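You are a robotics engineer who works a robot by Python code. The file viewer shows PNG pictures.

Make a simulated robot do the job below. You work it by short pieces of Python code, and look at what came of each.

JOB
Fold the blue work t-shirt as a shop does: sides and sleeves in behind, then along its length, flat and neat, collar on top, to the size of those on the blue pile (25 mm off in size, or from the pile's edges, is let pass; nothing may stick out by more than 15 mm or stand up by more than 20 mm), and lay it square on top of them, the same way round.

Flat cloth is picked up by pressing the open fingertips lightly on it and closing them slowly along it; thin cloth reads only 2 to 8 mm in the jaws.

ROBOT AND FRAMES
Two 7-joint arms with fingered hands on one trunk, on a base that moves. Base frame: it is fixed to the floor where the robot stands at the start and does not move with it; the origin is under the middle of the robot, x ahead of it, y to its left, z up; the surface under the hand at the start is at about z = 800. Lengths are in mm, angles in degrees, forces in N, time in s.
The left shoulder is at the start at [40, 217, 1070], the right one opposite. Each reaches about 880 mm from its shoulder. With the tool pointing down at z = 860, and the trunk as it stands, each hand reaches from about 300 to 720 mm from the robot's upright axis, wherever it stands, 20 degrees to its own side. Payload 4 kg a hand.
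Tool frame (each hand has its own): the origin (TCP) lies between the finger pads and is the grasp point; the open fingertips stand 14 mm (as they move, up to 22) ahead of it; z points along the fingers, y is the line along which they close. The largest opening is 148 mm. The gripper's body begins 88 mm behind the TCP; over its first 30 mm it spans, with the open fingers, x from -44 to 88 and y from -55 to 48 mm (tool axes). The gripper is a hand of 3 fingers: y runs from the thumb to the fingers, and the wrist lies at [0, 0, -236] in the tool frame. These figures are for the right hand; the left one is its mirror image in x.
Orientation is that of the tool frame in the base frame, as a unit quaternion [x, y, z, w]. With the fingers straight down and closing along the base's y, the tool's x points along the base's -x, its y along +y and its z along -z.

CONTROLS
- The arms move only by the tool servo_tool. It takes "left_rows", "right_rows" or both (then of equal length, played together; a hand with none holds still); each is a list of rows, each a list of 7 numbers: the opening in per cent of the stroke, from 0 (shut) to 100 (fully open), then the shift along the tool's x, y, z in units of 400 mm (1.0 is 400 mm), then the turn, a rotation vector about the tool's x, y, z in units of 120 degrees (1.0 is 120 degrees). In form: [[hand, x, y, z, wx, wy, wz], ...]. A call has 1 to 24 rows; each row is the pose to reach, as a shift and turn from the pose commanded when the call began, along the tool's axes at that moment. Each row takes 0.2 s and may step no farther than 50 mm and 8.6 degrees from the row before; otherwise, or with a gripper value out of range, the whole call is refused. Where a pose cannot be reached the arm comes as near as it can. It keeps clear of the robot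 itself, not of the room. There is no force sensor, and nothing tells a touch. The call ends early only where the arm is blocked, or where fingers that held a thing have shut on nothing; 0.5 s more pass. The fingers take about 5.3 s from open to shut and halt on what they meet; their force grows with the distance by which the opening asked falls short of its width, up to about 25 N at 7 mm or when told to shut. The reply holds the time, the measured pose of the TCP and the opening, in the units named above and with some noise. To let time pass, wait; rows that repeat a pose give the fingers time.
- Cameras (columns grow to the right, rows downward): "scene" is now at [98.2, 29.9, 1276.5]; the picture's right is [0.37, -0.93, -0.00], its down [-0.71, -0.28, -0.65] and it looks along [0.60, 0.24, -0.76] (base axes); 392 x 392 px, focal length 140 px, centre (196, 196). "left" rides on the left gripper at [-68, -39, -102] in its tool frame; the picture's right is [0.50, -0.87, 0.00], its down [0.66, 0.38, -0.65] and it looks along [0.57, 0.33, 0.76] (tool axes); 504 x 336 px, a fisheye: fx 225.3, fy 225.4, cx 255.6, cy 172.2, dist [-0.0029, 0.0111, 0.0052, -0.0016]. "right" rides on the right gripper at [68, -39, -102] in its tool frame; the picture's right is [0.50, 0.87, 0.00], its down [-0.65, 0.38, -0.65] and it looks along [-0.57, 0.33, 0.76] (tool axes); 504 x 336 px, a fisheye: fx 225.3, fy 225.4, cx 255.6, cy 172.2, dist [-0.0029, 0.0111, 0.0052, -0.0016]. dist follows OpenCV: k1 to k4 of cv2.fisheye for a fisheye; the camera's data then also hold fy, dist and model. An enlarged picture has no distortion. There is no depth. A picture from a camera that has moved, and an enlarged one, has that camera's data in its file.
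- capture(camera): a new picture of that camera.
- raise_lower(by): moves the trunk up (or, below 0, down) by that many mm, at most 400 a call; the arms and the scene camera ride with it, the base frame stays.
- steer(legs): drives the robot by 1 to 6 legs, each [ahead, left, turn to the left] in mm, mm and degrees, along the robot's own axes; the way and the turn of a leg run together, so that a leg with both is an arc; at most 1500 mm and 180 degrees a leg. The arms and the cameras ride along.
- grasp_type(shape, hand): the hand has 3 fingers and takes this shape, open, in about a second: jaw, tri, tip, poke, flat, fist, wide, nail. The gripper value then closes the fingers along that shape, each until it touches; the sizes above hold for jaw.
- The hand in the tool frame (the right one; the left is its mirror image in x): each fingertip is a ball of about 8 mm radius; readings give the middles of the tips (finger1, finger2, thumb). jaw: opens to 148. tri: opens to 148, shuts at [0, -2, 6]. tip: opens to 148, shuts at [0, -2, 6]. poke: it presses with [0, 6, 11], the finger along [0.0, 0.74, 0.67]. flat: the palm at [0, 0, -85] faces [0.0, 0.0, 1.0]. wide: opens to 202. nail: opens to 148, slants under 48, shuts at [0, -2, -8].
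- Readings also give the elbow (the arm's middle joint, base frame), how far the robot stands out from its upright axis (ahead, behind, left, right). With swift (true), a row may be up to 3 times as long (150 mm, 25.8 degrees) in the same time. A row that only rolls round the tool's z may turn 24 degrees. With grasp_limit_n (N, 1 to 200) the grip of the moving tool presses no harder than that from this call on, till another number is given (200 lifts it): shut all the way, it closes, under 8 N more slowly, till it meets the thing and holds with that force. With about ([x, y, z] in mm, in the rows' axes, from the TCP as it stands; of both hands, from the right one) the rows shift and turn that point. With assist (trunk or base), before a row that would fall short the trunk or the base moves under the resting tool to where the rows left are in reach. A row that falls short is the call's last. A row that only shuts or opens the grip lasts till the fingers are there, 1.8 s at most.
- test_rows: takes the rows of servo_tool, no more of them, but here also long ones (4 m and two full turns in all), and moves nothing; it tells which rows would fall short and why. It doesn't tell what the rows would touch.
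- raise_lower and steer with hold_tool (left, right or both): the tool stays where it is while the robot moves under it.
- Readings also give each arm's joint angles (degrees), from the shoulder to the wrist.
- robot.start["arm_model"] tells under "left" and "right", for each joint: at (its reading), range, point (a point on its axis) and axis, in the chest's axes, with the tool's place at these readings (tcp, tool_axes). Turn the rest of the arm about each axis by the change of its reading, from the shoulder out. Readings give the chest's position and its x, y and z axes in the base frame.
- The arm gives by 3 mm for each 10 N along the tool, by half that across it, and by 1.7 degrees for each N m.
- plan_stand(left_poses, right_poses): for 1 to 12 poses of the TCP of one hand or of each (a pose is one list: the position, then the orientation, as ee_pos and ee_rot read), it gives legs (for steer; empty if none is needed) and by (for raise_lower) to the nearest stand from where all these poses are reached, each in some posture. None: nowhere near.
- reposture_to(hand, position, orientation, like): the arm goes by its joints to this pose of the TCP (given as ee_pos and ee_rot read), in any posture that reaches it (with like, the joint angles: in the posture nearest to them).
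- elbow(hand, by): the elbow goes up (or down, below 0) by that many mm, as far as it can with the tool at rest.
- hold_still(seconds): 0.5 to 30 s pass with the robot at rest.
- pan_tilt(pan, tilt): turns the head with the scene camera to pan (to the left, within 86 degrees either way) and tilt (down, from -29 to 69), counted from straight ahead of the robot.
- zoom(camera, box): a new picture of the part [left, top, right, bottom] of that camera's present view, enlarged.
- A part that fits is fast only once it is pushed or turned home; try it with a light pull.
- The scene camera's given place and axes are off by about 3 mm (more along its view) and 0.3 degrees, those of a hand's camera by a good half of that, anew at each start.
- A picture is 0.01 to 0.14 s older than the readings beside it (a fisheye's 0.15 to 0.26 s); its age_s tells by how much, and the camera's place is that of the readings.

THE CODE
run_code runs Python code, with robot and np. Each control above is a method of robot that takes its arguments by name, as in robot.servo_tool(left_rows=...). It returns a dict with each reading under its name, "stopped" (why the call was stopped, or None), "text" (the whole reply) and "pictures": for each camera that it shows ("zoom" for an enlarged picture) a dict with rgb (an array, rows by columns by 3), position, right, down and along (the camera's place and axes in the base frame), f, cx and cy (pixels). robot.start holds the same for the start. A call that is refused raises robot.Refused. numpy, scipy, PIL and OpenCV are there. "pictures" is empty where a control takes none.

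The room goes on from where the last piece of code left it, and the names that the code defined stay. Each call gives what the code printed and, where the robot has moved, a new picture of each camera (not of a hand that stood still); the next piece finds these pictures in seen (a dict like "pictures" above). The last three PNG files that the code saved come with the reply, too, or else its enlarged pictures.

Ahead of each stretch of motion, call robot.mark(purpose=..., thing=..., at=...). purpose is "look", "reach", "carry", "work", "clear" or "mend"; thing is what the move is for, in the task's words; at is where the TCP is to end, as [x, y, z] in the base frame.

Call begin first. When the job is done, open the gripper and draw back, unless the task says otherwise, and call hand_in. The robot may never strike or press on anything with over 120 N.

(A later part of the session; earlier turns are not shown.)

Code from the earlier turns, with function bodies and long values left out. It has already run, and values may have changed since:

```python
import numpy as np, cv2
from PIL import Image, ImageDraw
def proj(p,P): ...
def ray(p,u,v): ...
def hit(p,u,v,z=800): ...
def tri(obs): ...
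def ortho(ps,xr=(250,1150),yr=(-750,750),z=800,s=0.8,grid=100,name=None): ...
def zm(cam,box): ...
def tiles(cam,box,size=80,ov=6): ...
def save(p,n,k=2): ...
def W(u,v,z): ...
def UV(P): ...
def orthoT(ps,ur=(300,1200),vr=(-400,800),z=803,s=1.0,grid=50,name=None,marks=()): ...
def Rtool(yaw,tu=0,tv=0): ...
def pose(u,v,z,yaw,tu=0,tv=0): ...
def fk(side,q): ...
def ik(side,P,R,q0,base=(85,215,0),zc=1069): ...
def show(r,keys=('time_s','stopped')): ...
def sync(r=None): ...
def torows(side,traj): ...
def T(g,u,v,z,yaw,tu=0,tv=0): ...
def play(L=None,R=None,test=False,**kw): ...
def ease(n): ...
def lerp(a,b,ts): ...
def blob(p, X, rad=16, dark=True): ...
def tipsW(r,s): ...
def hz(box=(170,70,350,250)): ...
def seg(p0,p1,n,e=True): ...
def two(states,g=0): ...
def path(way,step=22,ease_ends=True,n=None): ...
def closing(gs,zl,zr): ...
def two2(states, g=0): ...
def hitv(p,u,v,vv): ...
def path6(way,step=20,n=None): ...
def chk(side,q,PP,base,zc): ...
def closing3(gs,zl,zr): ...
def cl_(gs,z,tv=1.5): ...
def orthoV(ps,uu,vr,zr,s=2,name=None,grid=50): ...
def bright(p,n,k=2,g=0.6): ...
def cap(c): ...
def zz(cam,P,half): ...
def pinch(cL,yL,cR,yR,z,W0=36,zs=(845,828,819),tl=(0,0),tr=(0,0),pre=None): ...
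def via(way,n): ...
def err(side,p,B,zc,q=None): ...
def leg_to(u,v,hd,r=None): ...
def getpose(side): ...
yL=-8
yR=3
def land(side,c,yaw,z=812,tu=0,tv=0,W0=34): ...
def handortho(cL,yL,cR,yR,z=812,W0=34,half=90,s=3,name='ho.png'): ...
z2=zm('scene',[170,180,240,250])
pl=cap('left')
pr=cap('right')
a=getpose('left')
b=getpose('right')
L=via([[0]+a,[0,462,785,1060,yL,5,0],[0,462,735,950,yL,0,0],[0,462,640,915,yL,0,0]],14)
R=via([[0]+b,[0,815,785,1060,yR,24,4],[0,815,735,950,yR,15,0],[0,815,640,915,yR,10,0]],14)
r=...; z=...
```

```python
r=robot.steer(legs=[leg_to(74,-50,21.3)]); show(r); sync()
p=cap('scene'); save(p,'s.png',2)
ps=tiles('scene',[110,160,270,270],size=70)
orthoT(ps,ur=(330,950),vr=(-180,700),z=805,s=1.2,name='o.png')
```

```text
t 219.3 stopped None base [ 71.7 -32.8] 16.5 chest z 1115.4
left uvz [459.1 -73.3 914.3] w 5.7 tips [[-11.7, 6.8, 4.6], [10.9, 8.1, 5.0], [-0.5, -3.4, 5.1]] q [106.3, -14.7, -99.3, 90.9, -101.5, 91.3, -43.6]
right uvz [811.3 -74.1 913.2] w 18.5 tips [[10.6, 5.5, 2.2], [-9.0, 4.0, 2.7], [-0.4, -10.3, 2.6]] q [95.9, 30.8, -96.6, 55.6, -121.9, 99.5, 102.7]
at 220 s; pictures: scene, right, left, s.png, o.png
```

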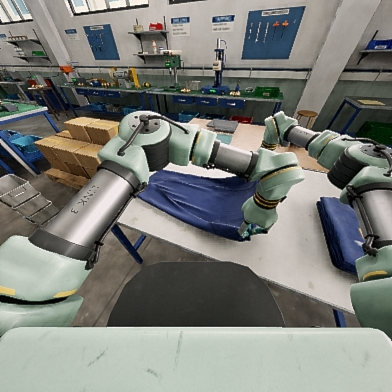

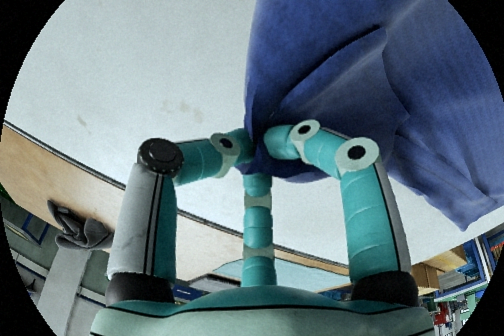

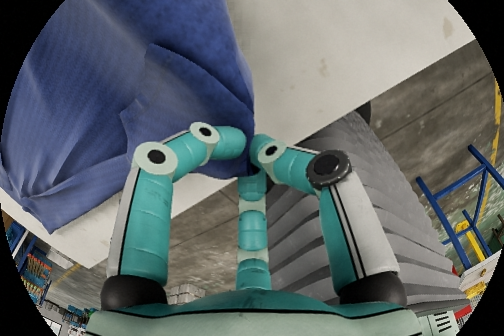

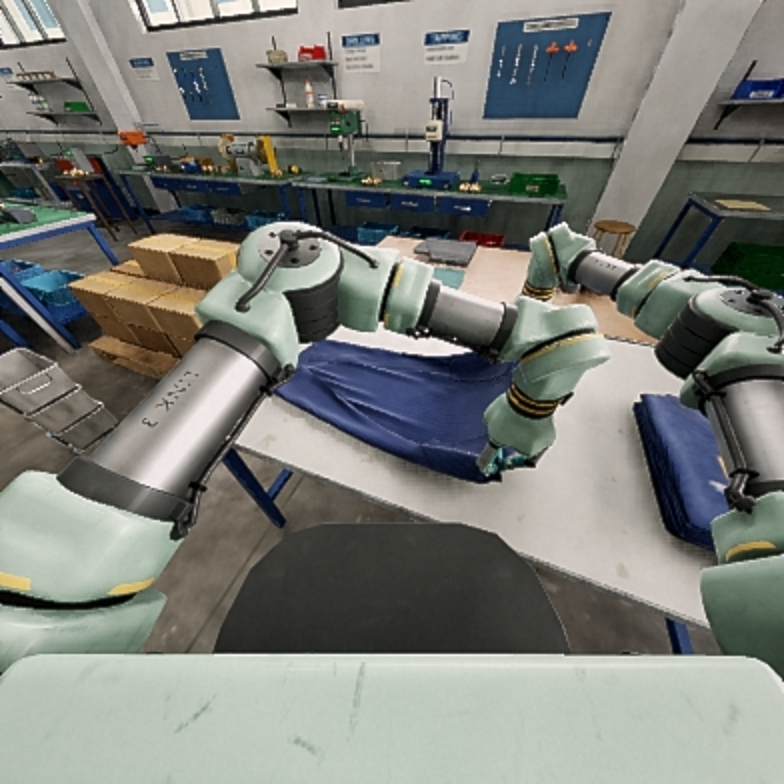

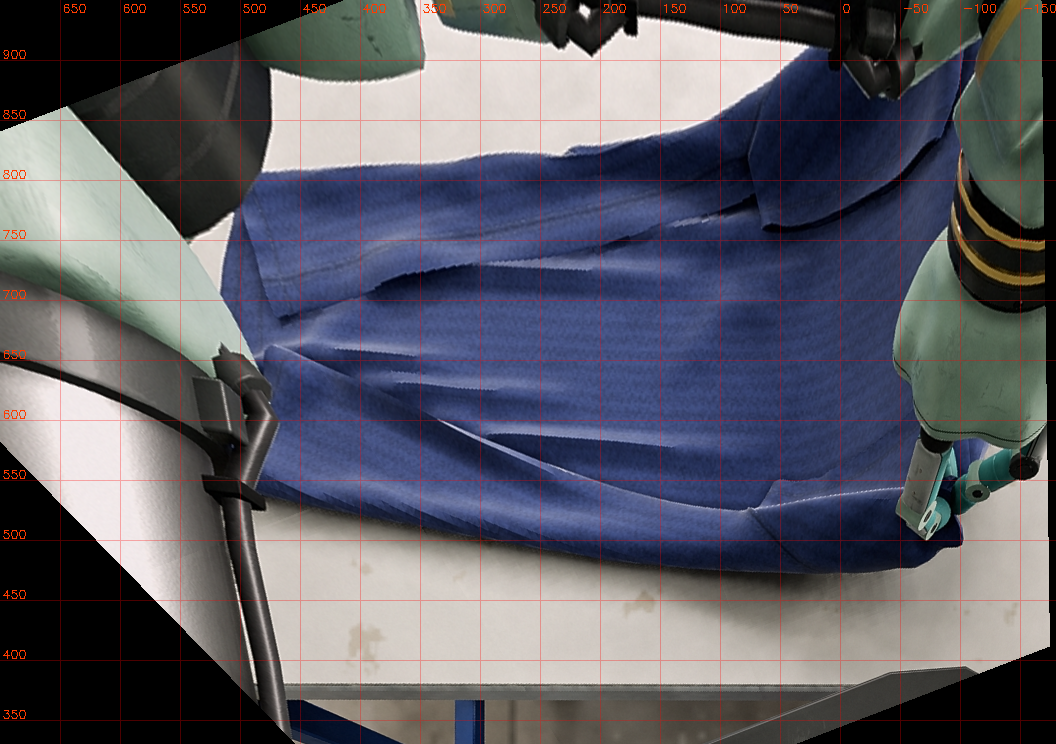

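```python
z=zm('scene',[225,170,315,260]); save(z,'z.png',2)
pl=zm('left',[130,0,330,200]); pr=zm('right',[170,0,370,200])
Image.fromarray(np.concatenate([pl['rgb'],pr['rgb']],1)).resize((1512,756),Image.LANCZOS).save('lr.png')
```

```text
at 220 s; pictures: z.png, lr.png
```

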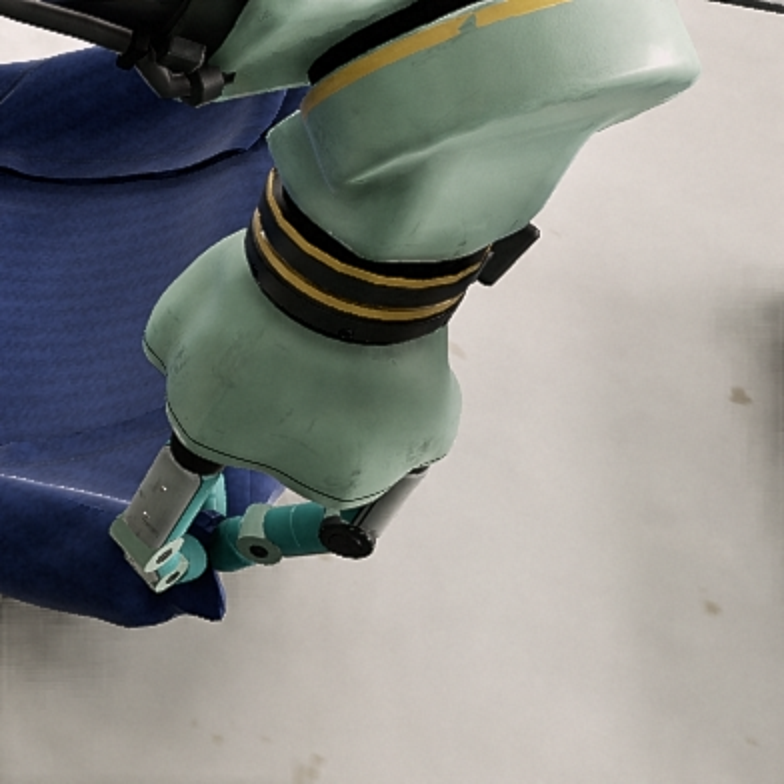

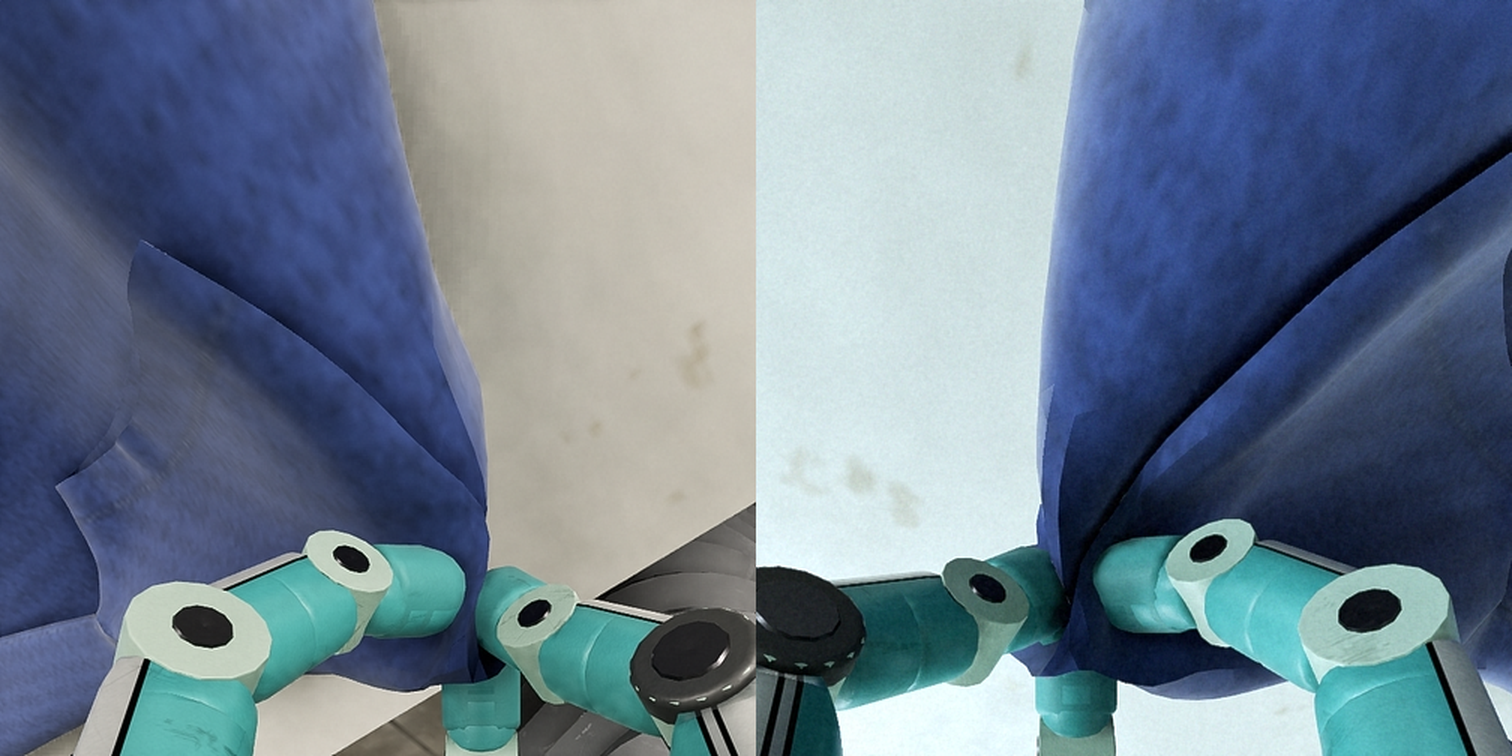

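```python
robot.mark(purpose="mend", thing="blue work t-shirt: set the collar down flat", at=[float(x) for x in W(459,-105,824)])
a=getpose('left'); b=getpose('right')
L=via([[0]+a,[0,459,-85,882,yL,0,-14],[0,459,-68,853,yL,0,-20],[0,459,-42,834,yL,0,-16],[0,459,-30,825,yL,0,-10]],12)
R=via([[0]+b,[0,812,-86,882,yR,10,-14],[0,812,-69,853,yR,10,-20],[0,812,-43,834,yR,9,-16],[0,812,-31,826,yR,8,-10]],12)
r=play(L,R,test=True)
if 'every row' in r['text']:
    r=play(L,R)
    z=zm('scene',[200,160,300,260]); save(z,'z.png',2)
```

```text
every row is in reach
left fingertips at the last pose, as now bent (base frame): [[468.0, -64.0, 820.0], [446.0, -58.0, 820.0], [455.0, -71.0, 821.0]]
right fingertips at the last pose, as now bent (base frame): [[797.0, -94.0, 822.0], [816.0, -95.0, 824.0], [806.0, -109.0, 826.0]]
t 222.8 stopped None base [ 71.7 -32.9] 16.5 chest z 1115.4
left uvz [458.6 -30.7 825.7] w 5.7 tips [[-11.7, 6.8, 4.6], [10.9, 8.1, 5.0], [-0.5, -3.4, 5.1]] q [93.3, -2.9, -104.0, 100.4, -110.2, 77.6, -38.5]
right uvz [813.  -32.3 826.9] w 18.2 tips [[10.6, 5.5, 2.2], [-9.0, 4.0, 2.7], [-0.4, -10.3, 2.6]] q [87.7, 13.4, -101.7, 31.5, -123.8, 98.2, 97.2]
TEXT ["left joints allow a turn about the tool's z of: [130.0, -240.0]", "right joints allow a turn about the tool's z of: [80.0, -270.0]"]
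at 223 s; pictures: scene, right, left, z.png
```

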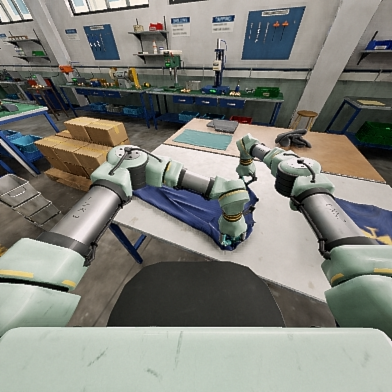

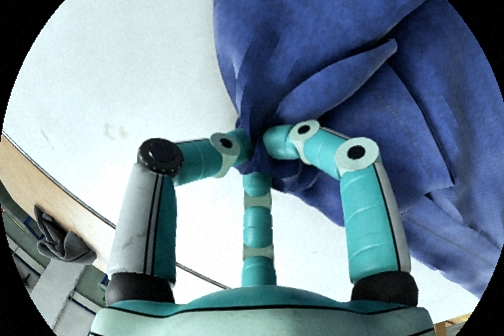

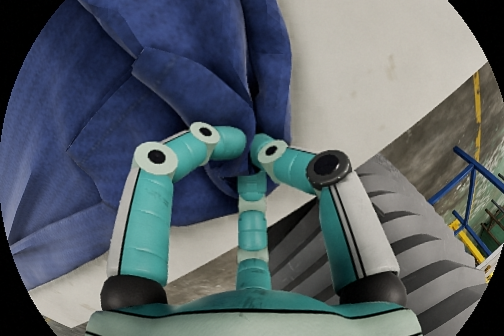

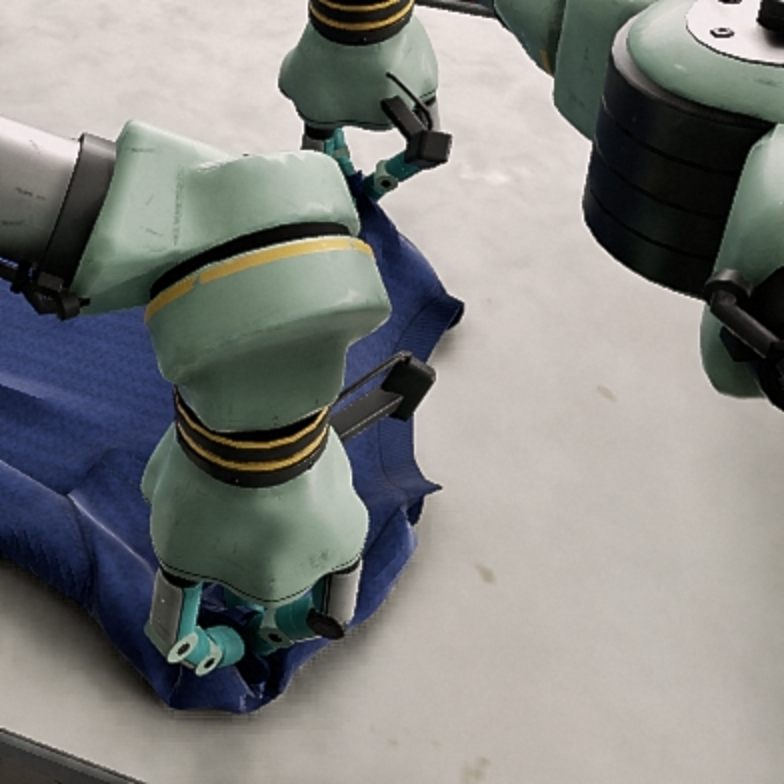

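```python
a=getpose('left'); b=getpose('right')
L=via([[0]+a,[0,457,-70,824,yL,0,-12],[0,456,-112,822,yL,0,-14]],8)
R=via([[0]+b,[0,813,-71,825,yR,8,-11],[0,814,-113,823,yR,8,-12]],8)
r=play(L,R,test=True)
if 'every row' in r['text']:
    r=play(L,R)
    z=zm('scene',[200,160,300,260]); save(z,'z.png',2)
    ps=tiles('scene',[110,160,290,270],size=70)
    orthoT(ps,ur=(330,950),vr=(-230,700),z=805,s=1.2,name='o.png')
```

```text
every row is in reach
left fingertips at the last pose, as now bent (base frame): [[459.0, -146.0, 817.0], [437.0, -140.0, 816.0], [445.0, -153.0, 818.0]]
right fingertips at the last pose, as now bent (base frame): [[792.0, -176.0, 819.0], [811.0, -177.0, 820.0], [802.0, -191.0, 823.0]]
t 225.6 stopped None base [ 71.7 -32.9] 16.5 chest z 1115.4
left uvz [ 455.9 -112.8  822.5] w 5.7 tips [[-11.7, 6.8, 4.6], [10.9, 8.1, 5.0], [-0.5, -3.4, 5.1]] q [90.3, -12.5, -101.9, 92.9, -110.3, 76.0, -35.5]
right uvz [ 813.7 -114.4  823.6] w 18.2 tips [[10.6, 5.5, 2.2], [-9.0, 4.0, 2.7], [-0.4, -10.3, 2.6]] q [89.0, 26.6, -103.2, 47.7, -125.6, 97.4, 100.6]
TEXT ["left joints allow a turn about the tool's z of: [140.0, -240.0]", "right joints allow a turn about the tool's z of: [80.0, -270.0]"]
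at 226 s; pictures: scene, right, left, z.png, o.png
```

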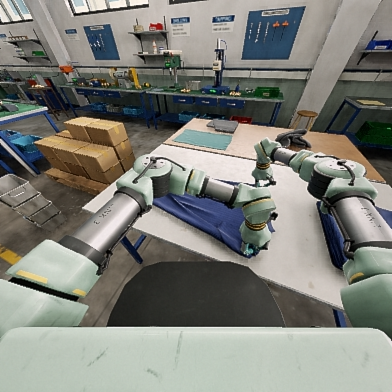

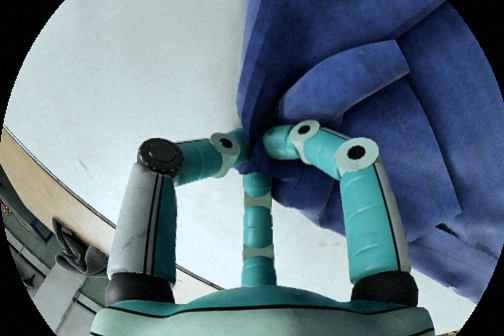

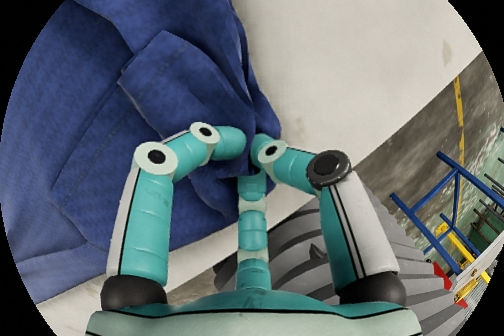

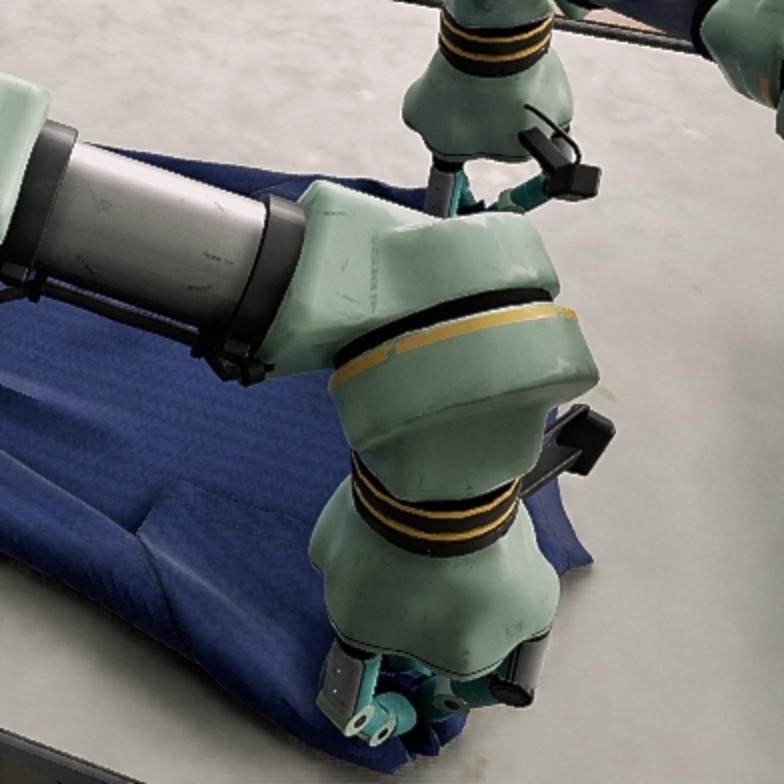

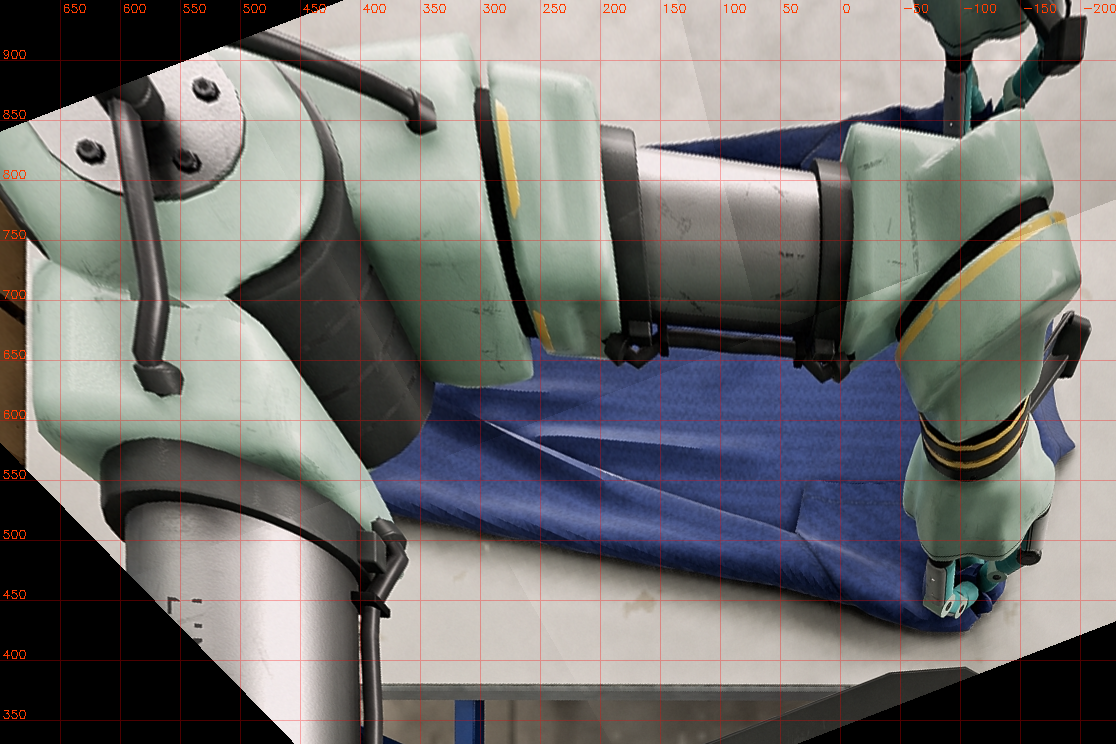

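```python
robot.mark(purpose="clear", thing="blue work t-shirt", at=[float(x) for x in W(350,330,1020)])
L=[T(g,456,-112,822,yL,0,-14) for g in [8,12,16,20,24,27]]
R=[T(g,814,-113,823,yR,8,-12) for g in [12,16,20,24,28,30]]
L+=via([[27,456,-112,822,yL,0,-14],[28,454,-112,880,yL,0,-12],[28,440,20,985,0,0,-4],[28,350,330,1020,15,0,0]],18)
R+=via([[30,814,-113,823,yR,8,-12],[30,814,-117,885,yR,10,-10],[28,740,-190,1030,10,12,0]],18)
r=play(L,R,test=True)
if 'every row' in r['text']:
    r=play(L,R)
    ps=tiles('scene',[135,165,295,265],size=56)
    orthoT(ps,ur=(350,920),vr=(-250,600),z=808,s=1.4,name='o.png')
    z=zm('scene',[130,125,300,295]); save(z,'z.png',2)
```

```text
every row is in reach
left fingertips at the last pose, as now bent (base frame): [[386.0, 309.0, 1017.0], [363.0, 306.0, 1017.0], [376.0, 297.0, 1016.0]]
right fingertips at the last pose, as now bent (base frame): [[712.0, -247.0, 1026.0], [731.0, -247.0, 1029.0], [723.0, -261.0, 1028.0]]
t 232.4 stopped None base [ 71.7 -32.9] 16.5 chest z 1115.3
left uvz [ 349.4  329.2 1020.3] w 41.1 tips [[-24.9, 14.0, 6.0], [24.9, 14.9, 6.1], [-0.6, -28.2, 5.3]] q [123.9, 51.1, -105.3, 121.4, -101.1, 108.2, -63.4]
right uvz [ 739.8 -191.1 1030.2] w 42.1 tips [[25.2, 14.7, 6.2], [-24.7, 13.9, 6.6], [-0.3, -29.2, 5.9]] q [114.2, 52.3, -101.5, 83.6, -122.4, 111.8, 95.0]
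TEXT ["left joints allow a turn about the tool's z of: [110.0, -240.0]", "right joints allow a turn about the tool's z of: [100.0, -270.0]"]
at 232 s; pictures: scene, right, left, o.png, z.png
```

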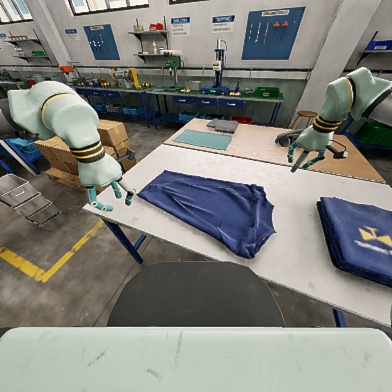

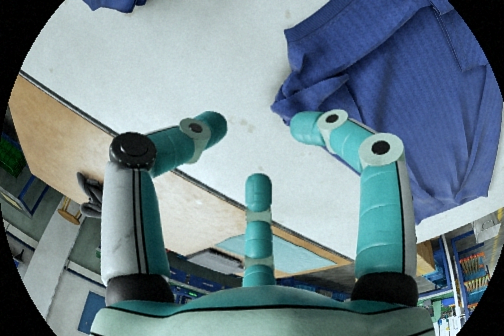

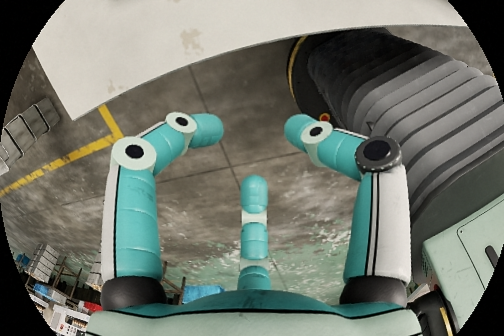

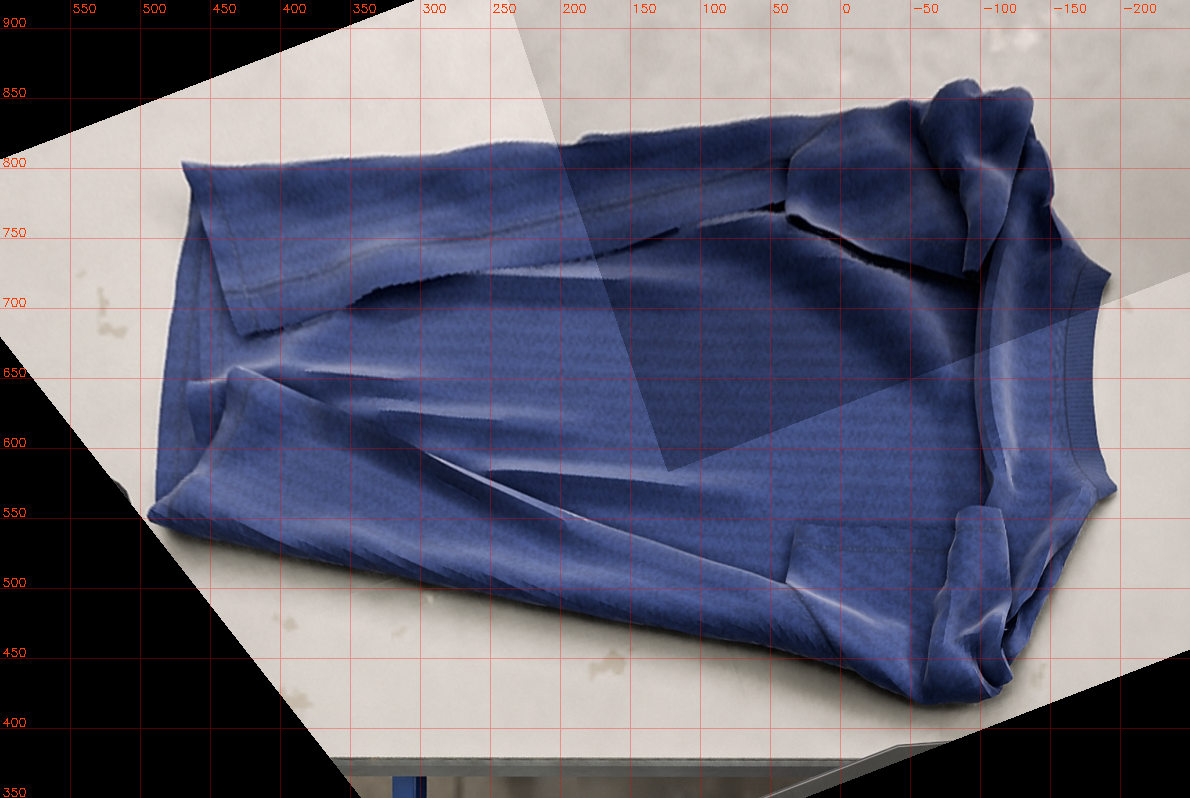

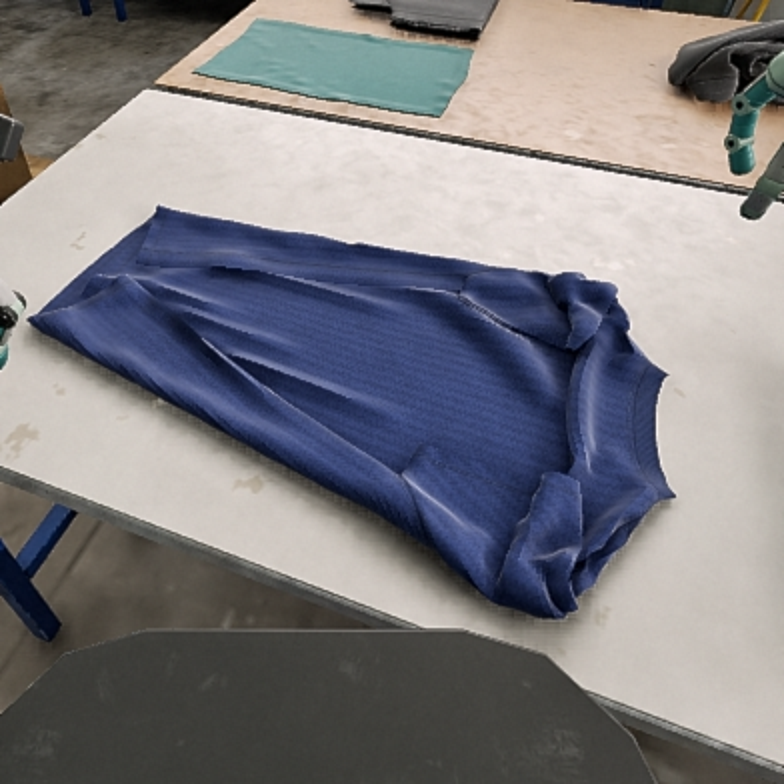

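```python
robot.mark(purpose="work", thing="blue work t-shirt: smooth the pleat out of the yoke", at=[float(x) for x in W(646,-245,816)])
b=getpose('right')
g=88; rr=8+0.74*g; v0=-147-0.5*rr
print(rr,v0)
R=via([[28]+b,[60,680,v0,930,3,4,0],[g,648,v0,850,0,0,0]],13)
R+=[T(g,648,v0,zz_,0) for zz_ in (832,822,817,815.2)]
r=play(None,R,test=True)
if 'every row' in r['text']:
    r=play(None,R)
    print(tipsW(r,'right'))
    z=zm('scene',[225,170,305,250]); save(z,'z.png',2)
```

```text
73.12 -183.56
every row is in reach
right fingertips at the last pose, as now bent (base frame): [[607.0, -220.0, 809.0], [657.0, -225.0, 809.0], [628.0, -266.0, 809.0]]
t 237.2 stopped None base [ 71.7 -32.9] 16.5 chest z 1115.3
left uvz [ 348.9  329.1 1020.5] w 41.1 tips [[-24.9, 14.0, 6.0], [24.9, 14.9, 6.1], [-0.6, -28.2, 5.3]] q [123.9, 51.1, -105.3, 121.4, -101.1, 108.2, -63.4]
right uvz [ 647.3 -184.7  815.4] w 130.5 tips [[63.0, 36.9, 5.7], [-63.2, 37.1, 5.3], [0.0, -72.6, 6.7]] q [86.9, 58.3, -97.2, 99.9, -122.6, 96.3, 123.6]
TEXT ["right joints allow a turn about the tool's z of: [50.0, -300.0]"]
[[ 584.1 -148.1  809.8]
 [ 710.3 -147.2  810.2]
 [ 647.7 -257.3  808.6]]
at 237 s; pictures: scene, right, z.png
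```

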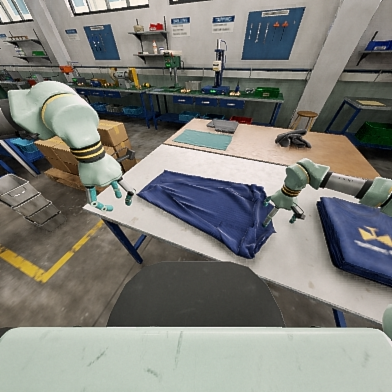

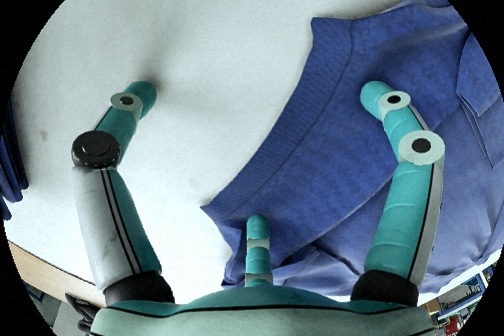

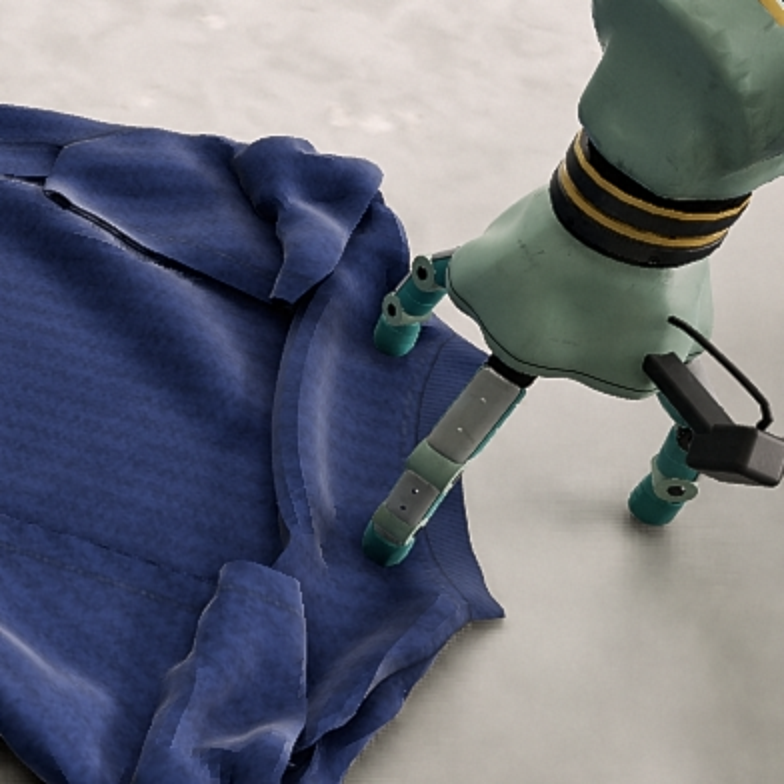

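```python
R=[T(g,648,v0-60*s,814.9,0) for s in ease(8)]
r=play(None,R)
ps=tiles('scene',[135,165,295,265],size=56)
orthoT(ps,ur=(350,920),vr=(-300,550),z=808,s=1.4,name='o.png')
z=zm('scene',[215,165,305,255]); save(z,'z.png',2)
```

```text
t 239.4 stopped None base [ 71.7 -32.9] 16.5 chest z 1115.3
left uvz [ 349.   329.1 1020.5] w 41.1 tips [[-24.9, 14.0, 6.0], [24.9, 14.9, 6.1], [-0.6, -28.2, 5.3]] q [123.8, 51.1, -105.3, 121.4, -101.1, 108.2, -63.4]
right uvz [ 648.2 -244.3  815.5] w 131.3 tips [[63.1, 36.0, 5.9], [-63.9, 37.3, 5.6], [0.0, -72.6, 6.7]] q [87.0, 65.6, -97.5, 99.8, -121.9, 95.7, 116.3]
TEXT ["right joints allow a turn about the tool's z of: [60.0, -290.0]"]
at 239 s; pictures: scene, right, o.png, z.png
```

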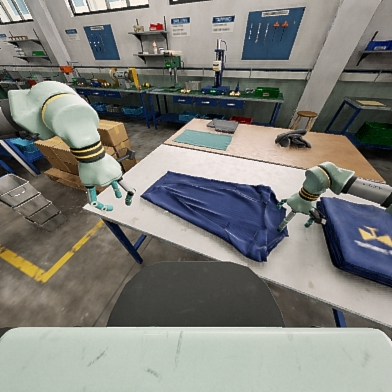

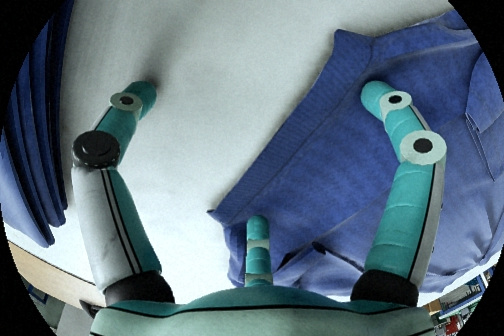

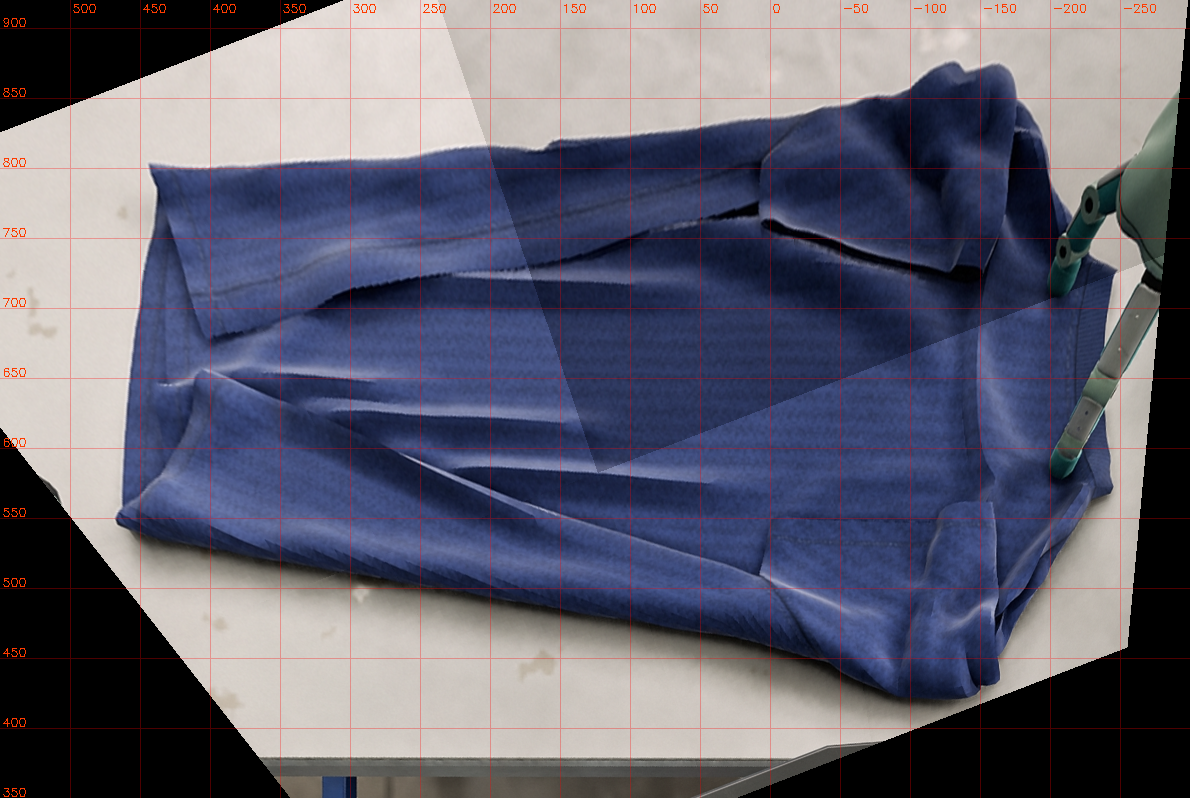

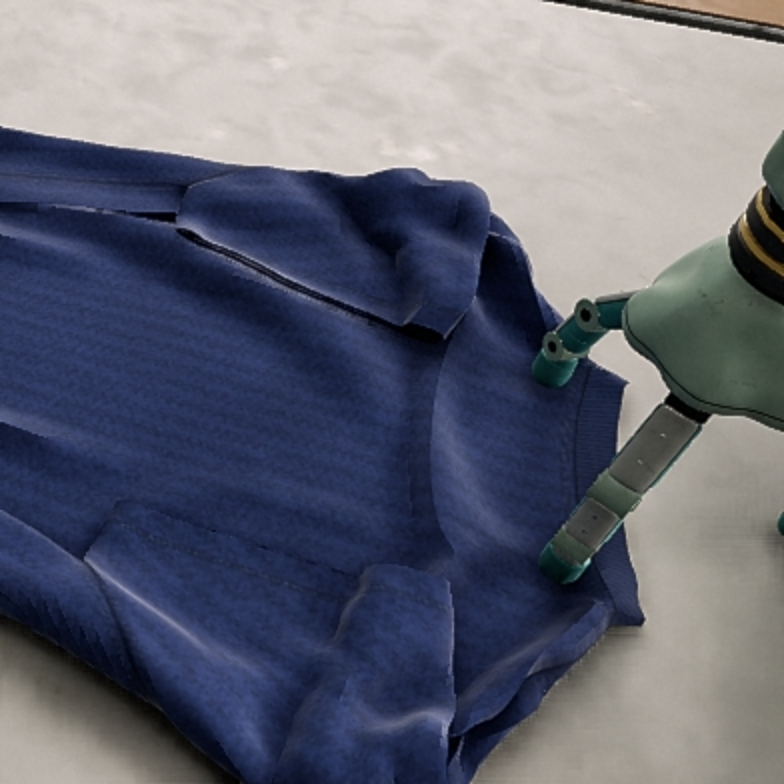

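```python
def pinchC(c,yaw,z,W0=26,zs=(22,10,4,1.2,0,0),tu=0,tv=0,step=3.3):
    rows=[T(W0,c[0],c[1],z+h,yaw,tu,tv) for h in zs]
    rows+=[T(g,c[0],c[1],z,yaw,tu,tv) for g in list(np.linspace(W0,0,int(round(W0/step))+1)[1:])+[0,0]]
    return rows
robot.mark(purpose="reach", thing="near sleeve of the blue work t-shirt", at=[float(x) for x in W(516,-62,817)])
b=getpose('right')
c=(516,-62)
R=via([[88]+b,[84,646,-240,850,0,0,0],[55,590,-165,895,0,0,0],[26,525,-75,880,0,0,0],[26,c[0],c[1],855,0,0,0]],16)
r=play(None,R,test=True)
if 'every row' in r['text']:
    r=play(None,R)
    handortho(None,0,c,0,z=808,W0=26,half=110)
    z=zm('right',[110,0,400,290]); save(z,'z.png',2)
```

```text
every row is in reach
right fingertips at the last pose, as now bent (base frame): [[448.0, -64.0, 849.0], [576.0, -74.0, 849.0], [503.0, -178.0, 849.0]]
t 243.1 stopped None base [ 71.7 -32.9] 16.5 chest z 1116.3
left uvz [ 349.   329.6 1020.3] w 41.1 tips [[-24.9, 14.0, 6.0], [24.9, 14.9, 6.1], [-0.6, -28.2, 5.3]] q [123.7, 51.1, -105.3, 121.5, -101.2, 108.1, -63.2]
right uvz [515.4 -63.1 854.5] w 37.4 tips [[23.1, 13.7, 6.2], [-24.6, 13.3, 5.8], [0.0, -27.4, 5.9]] q [88.7, 45.4, -93.3, 124.1, -126.6, 105.3, 156.3]
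TEXT ["right joints allow a turn about the tool's z of: [40.0, -340.0]"]
at 243 s; pictures: scene, right, ho.png, z.png
```

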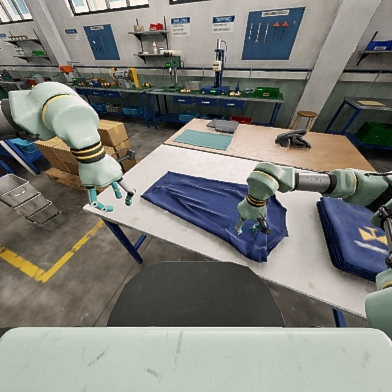

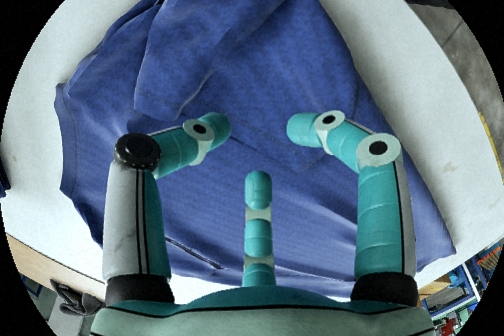

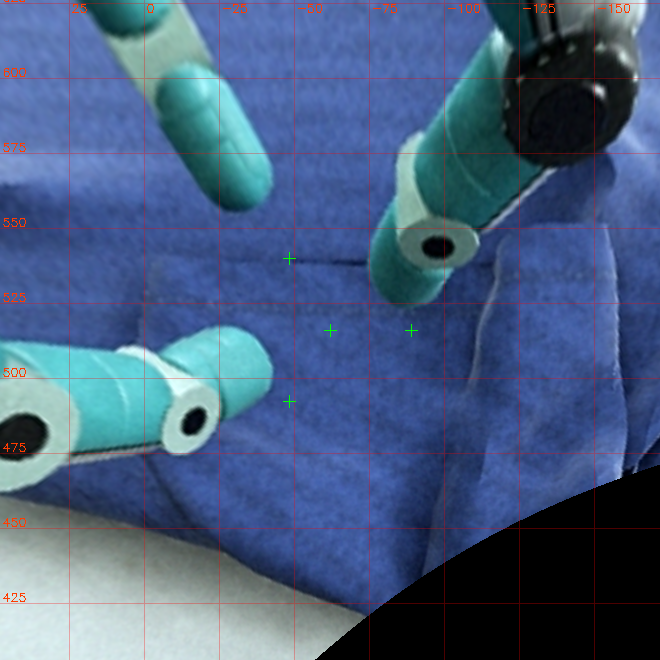

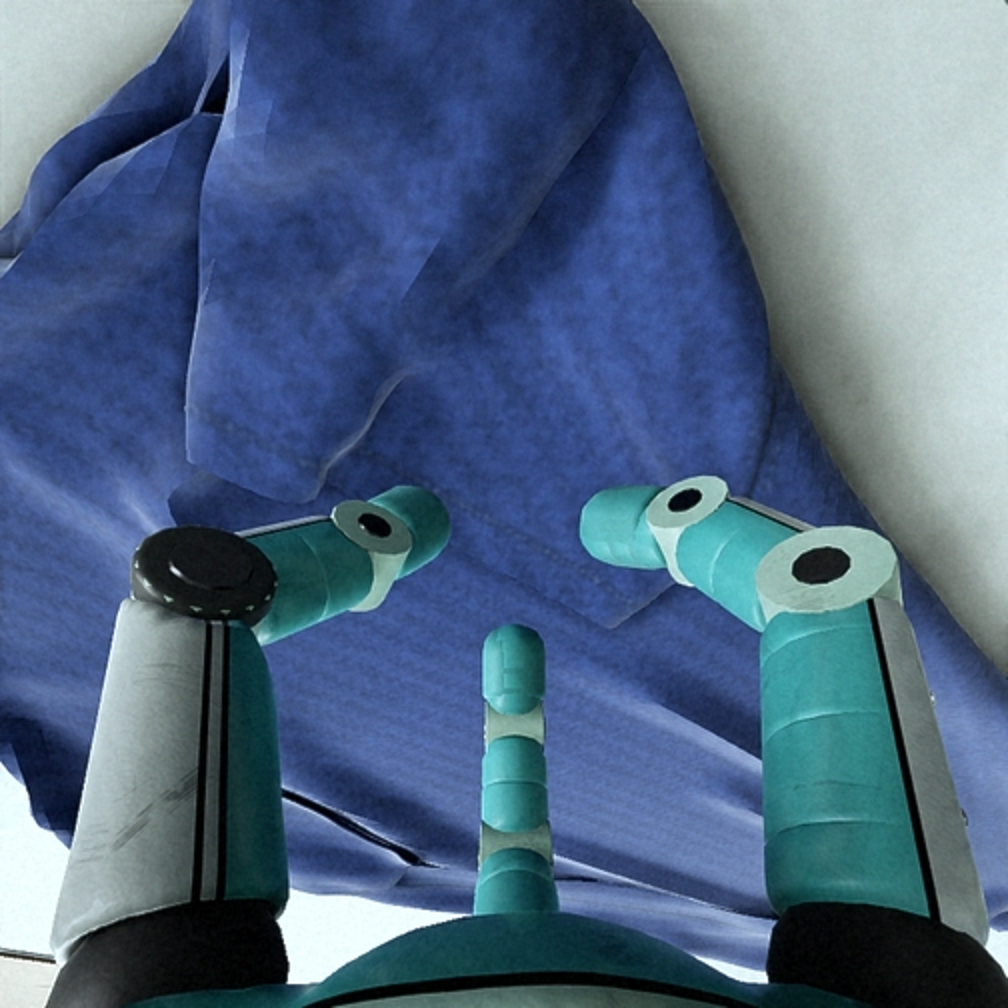

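```python
c=(506,-66)
R=pinchC(c,0,817.3,W0=26)
r=play(None,R)
print(tipsW(r,'right'))
z=zm('right',[150,30,360,240]); save(z,'z.png',2)
```

```text
t 246.7 stopped None base [ 71.7 -32.9] 16.5 chest z 1116.3
left uvz [ 348.9  329.6 1020.4] w 41.1 tips [[-24.9, 14.0, 6.0], [24.9, 14.9, 6.1], [-0.6, -28.2, 5.3]] q [123.7, 51.1, -105.3, 121.5, -101.2, 108.1, -63.2]
right uvz [505.2 -67.2 817.3] w 18.2 tips [[7.8, 2.6, 1.2], [-7.5, 2.8, 1.1], [0.6, -11.3, 3.1]] q [83.7, 45.7, -94.9, 125.5, -131.2, 102.5, 159.2]
TEXT ["right joints allow a turn about the tool's z of: [40.0, -350.0]"]
[[497.4 -64.7 816.1]
 [512.7 -64.4 816.2]
 [504.7 -78.5 814.2]]
at 247 s; pictures: scene, right, z.png
```

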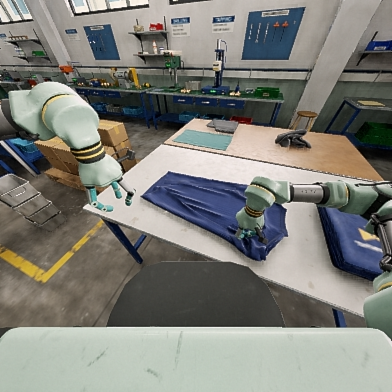

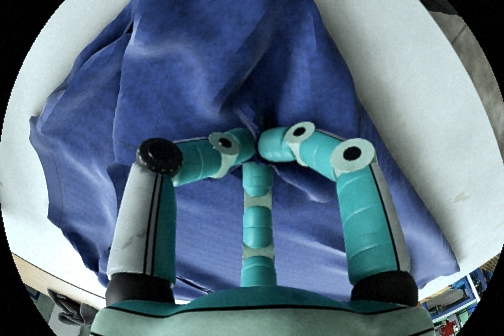

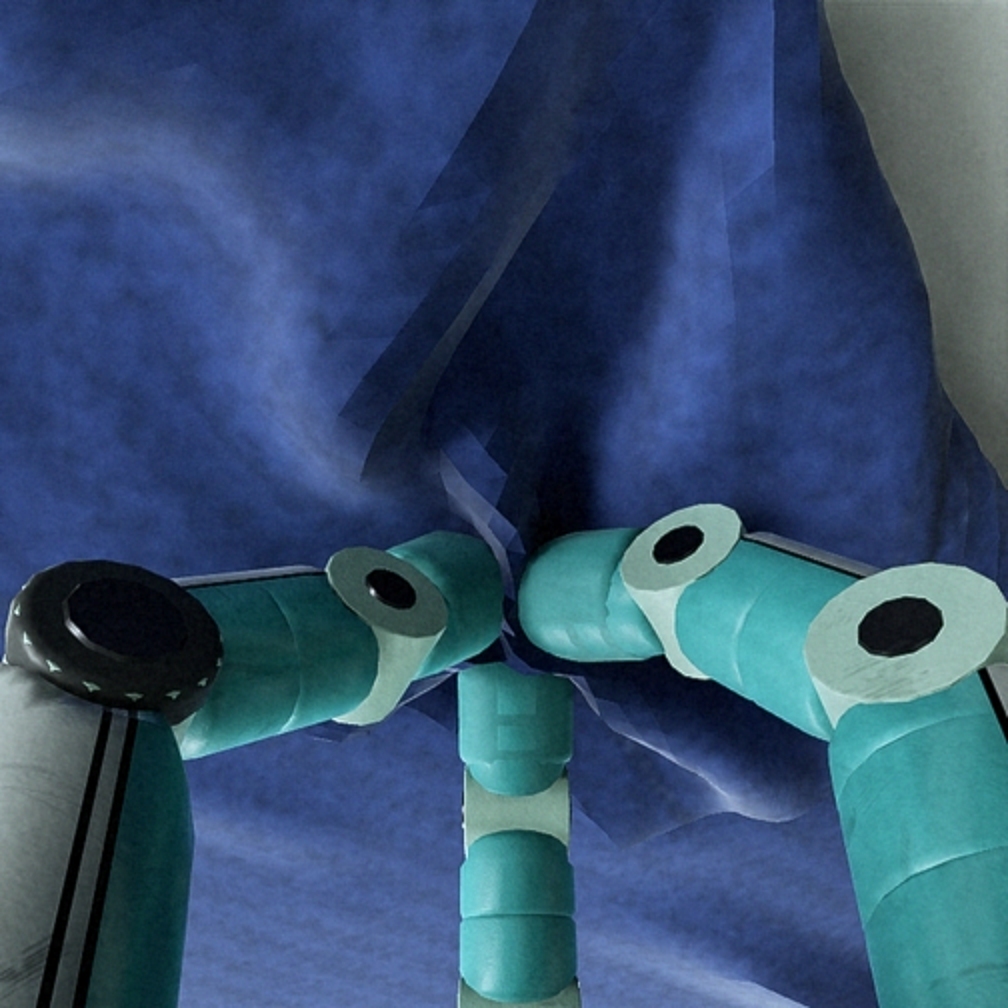

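```python
robot.mark(purpose="work", thing="fold the near sleeve and side in behind", at=[float(x) for x in W(645,-66,822)])
R=via([[0,506,-66,817.3,0,0,0],[0,507,-66,845,0,0,0],[0,516,-66,875,0,0,0]],7)
r=play(None,R)
z=zm('scene',[205,180,295,270]); save(z,'z.png',2)
z=zm('right',[110,0,400,290]); save(z,'z2.png',2)
```

```text
t 248.5 stopped None base [ 71.7 -32.9] 16.5 chest z 1116.3
left uvz [ 348.9  329.5 1020.4] w 41.1 tips [[-24.9, 14.0, 6.0], [24.9, 14.9, 6.1], [-0.6, -28.2, 5.3]] q [123.7, 51.1, -105.3, 121.5, -101.2, 108.1, -63.2]
right uvz [515.2 -67.3 874.8] w 17.9 tips [[7.8, 2.6, 1.2], [-7.5, 2.8, 1.1], [0.6, -11.3, 3.1]] q [90.5, 46.3, -91.6, 124.7, -125.0, 107.8, 154.8]
TEXT ["right joints allow a turn about the tool's z of: [50.0, -340.0]"]
at 249 s; pictures: scene, right, z.png, z2.png
```

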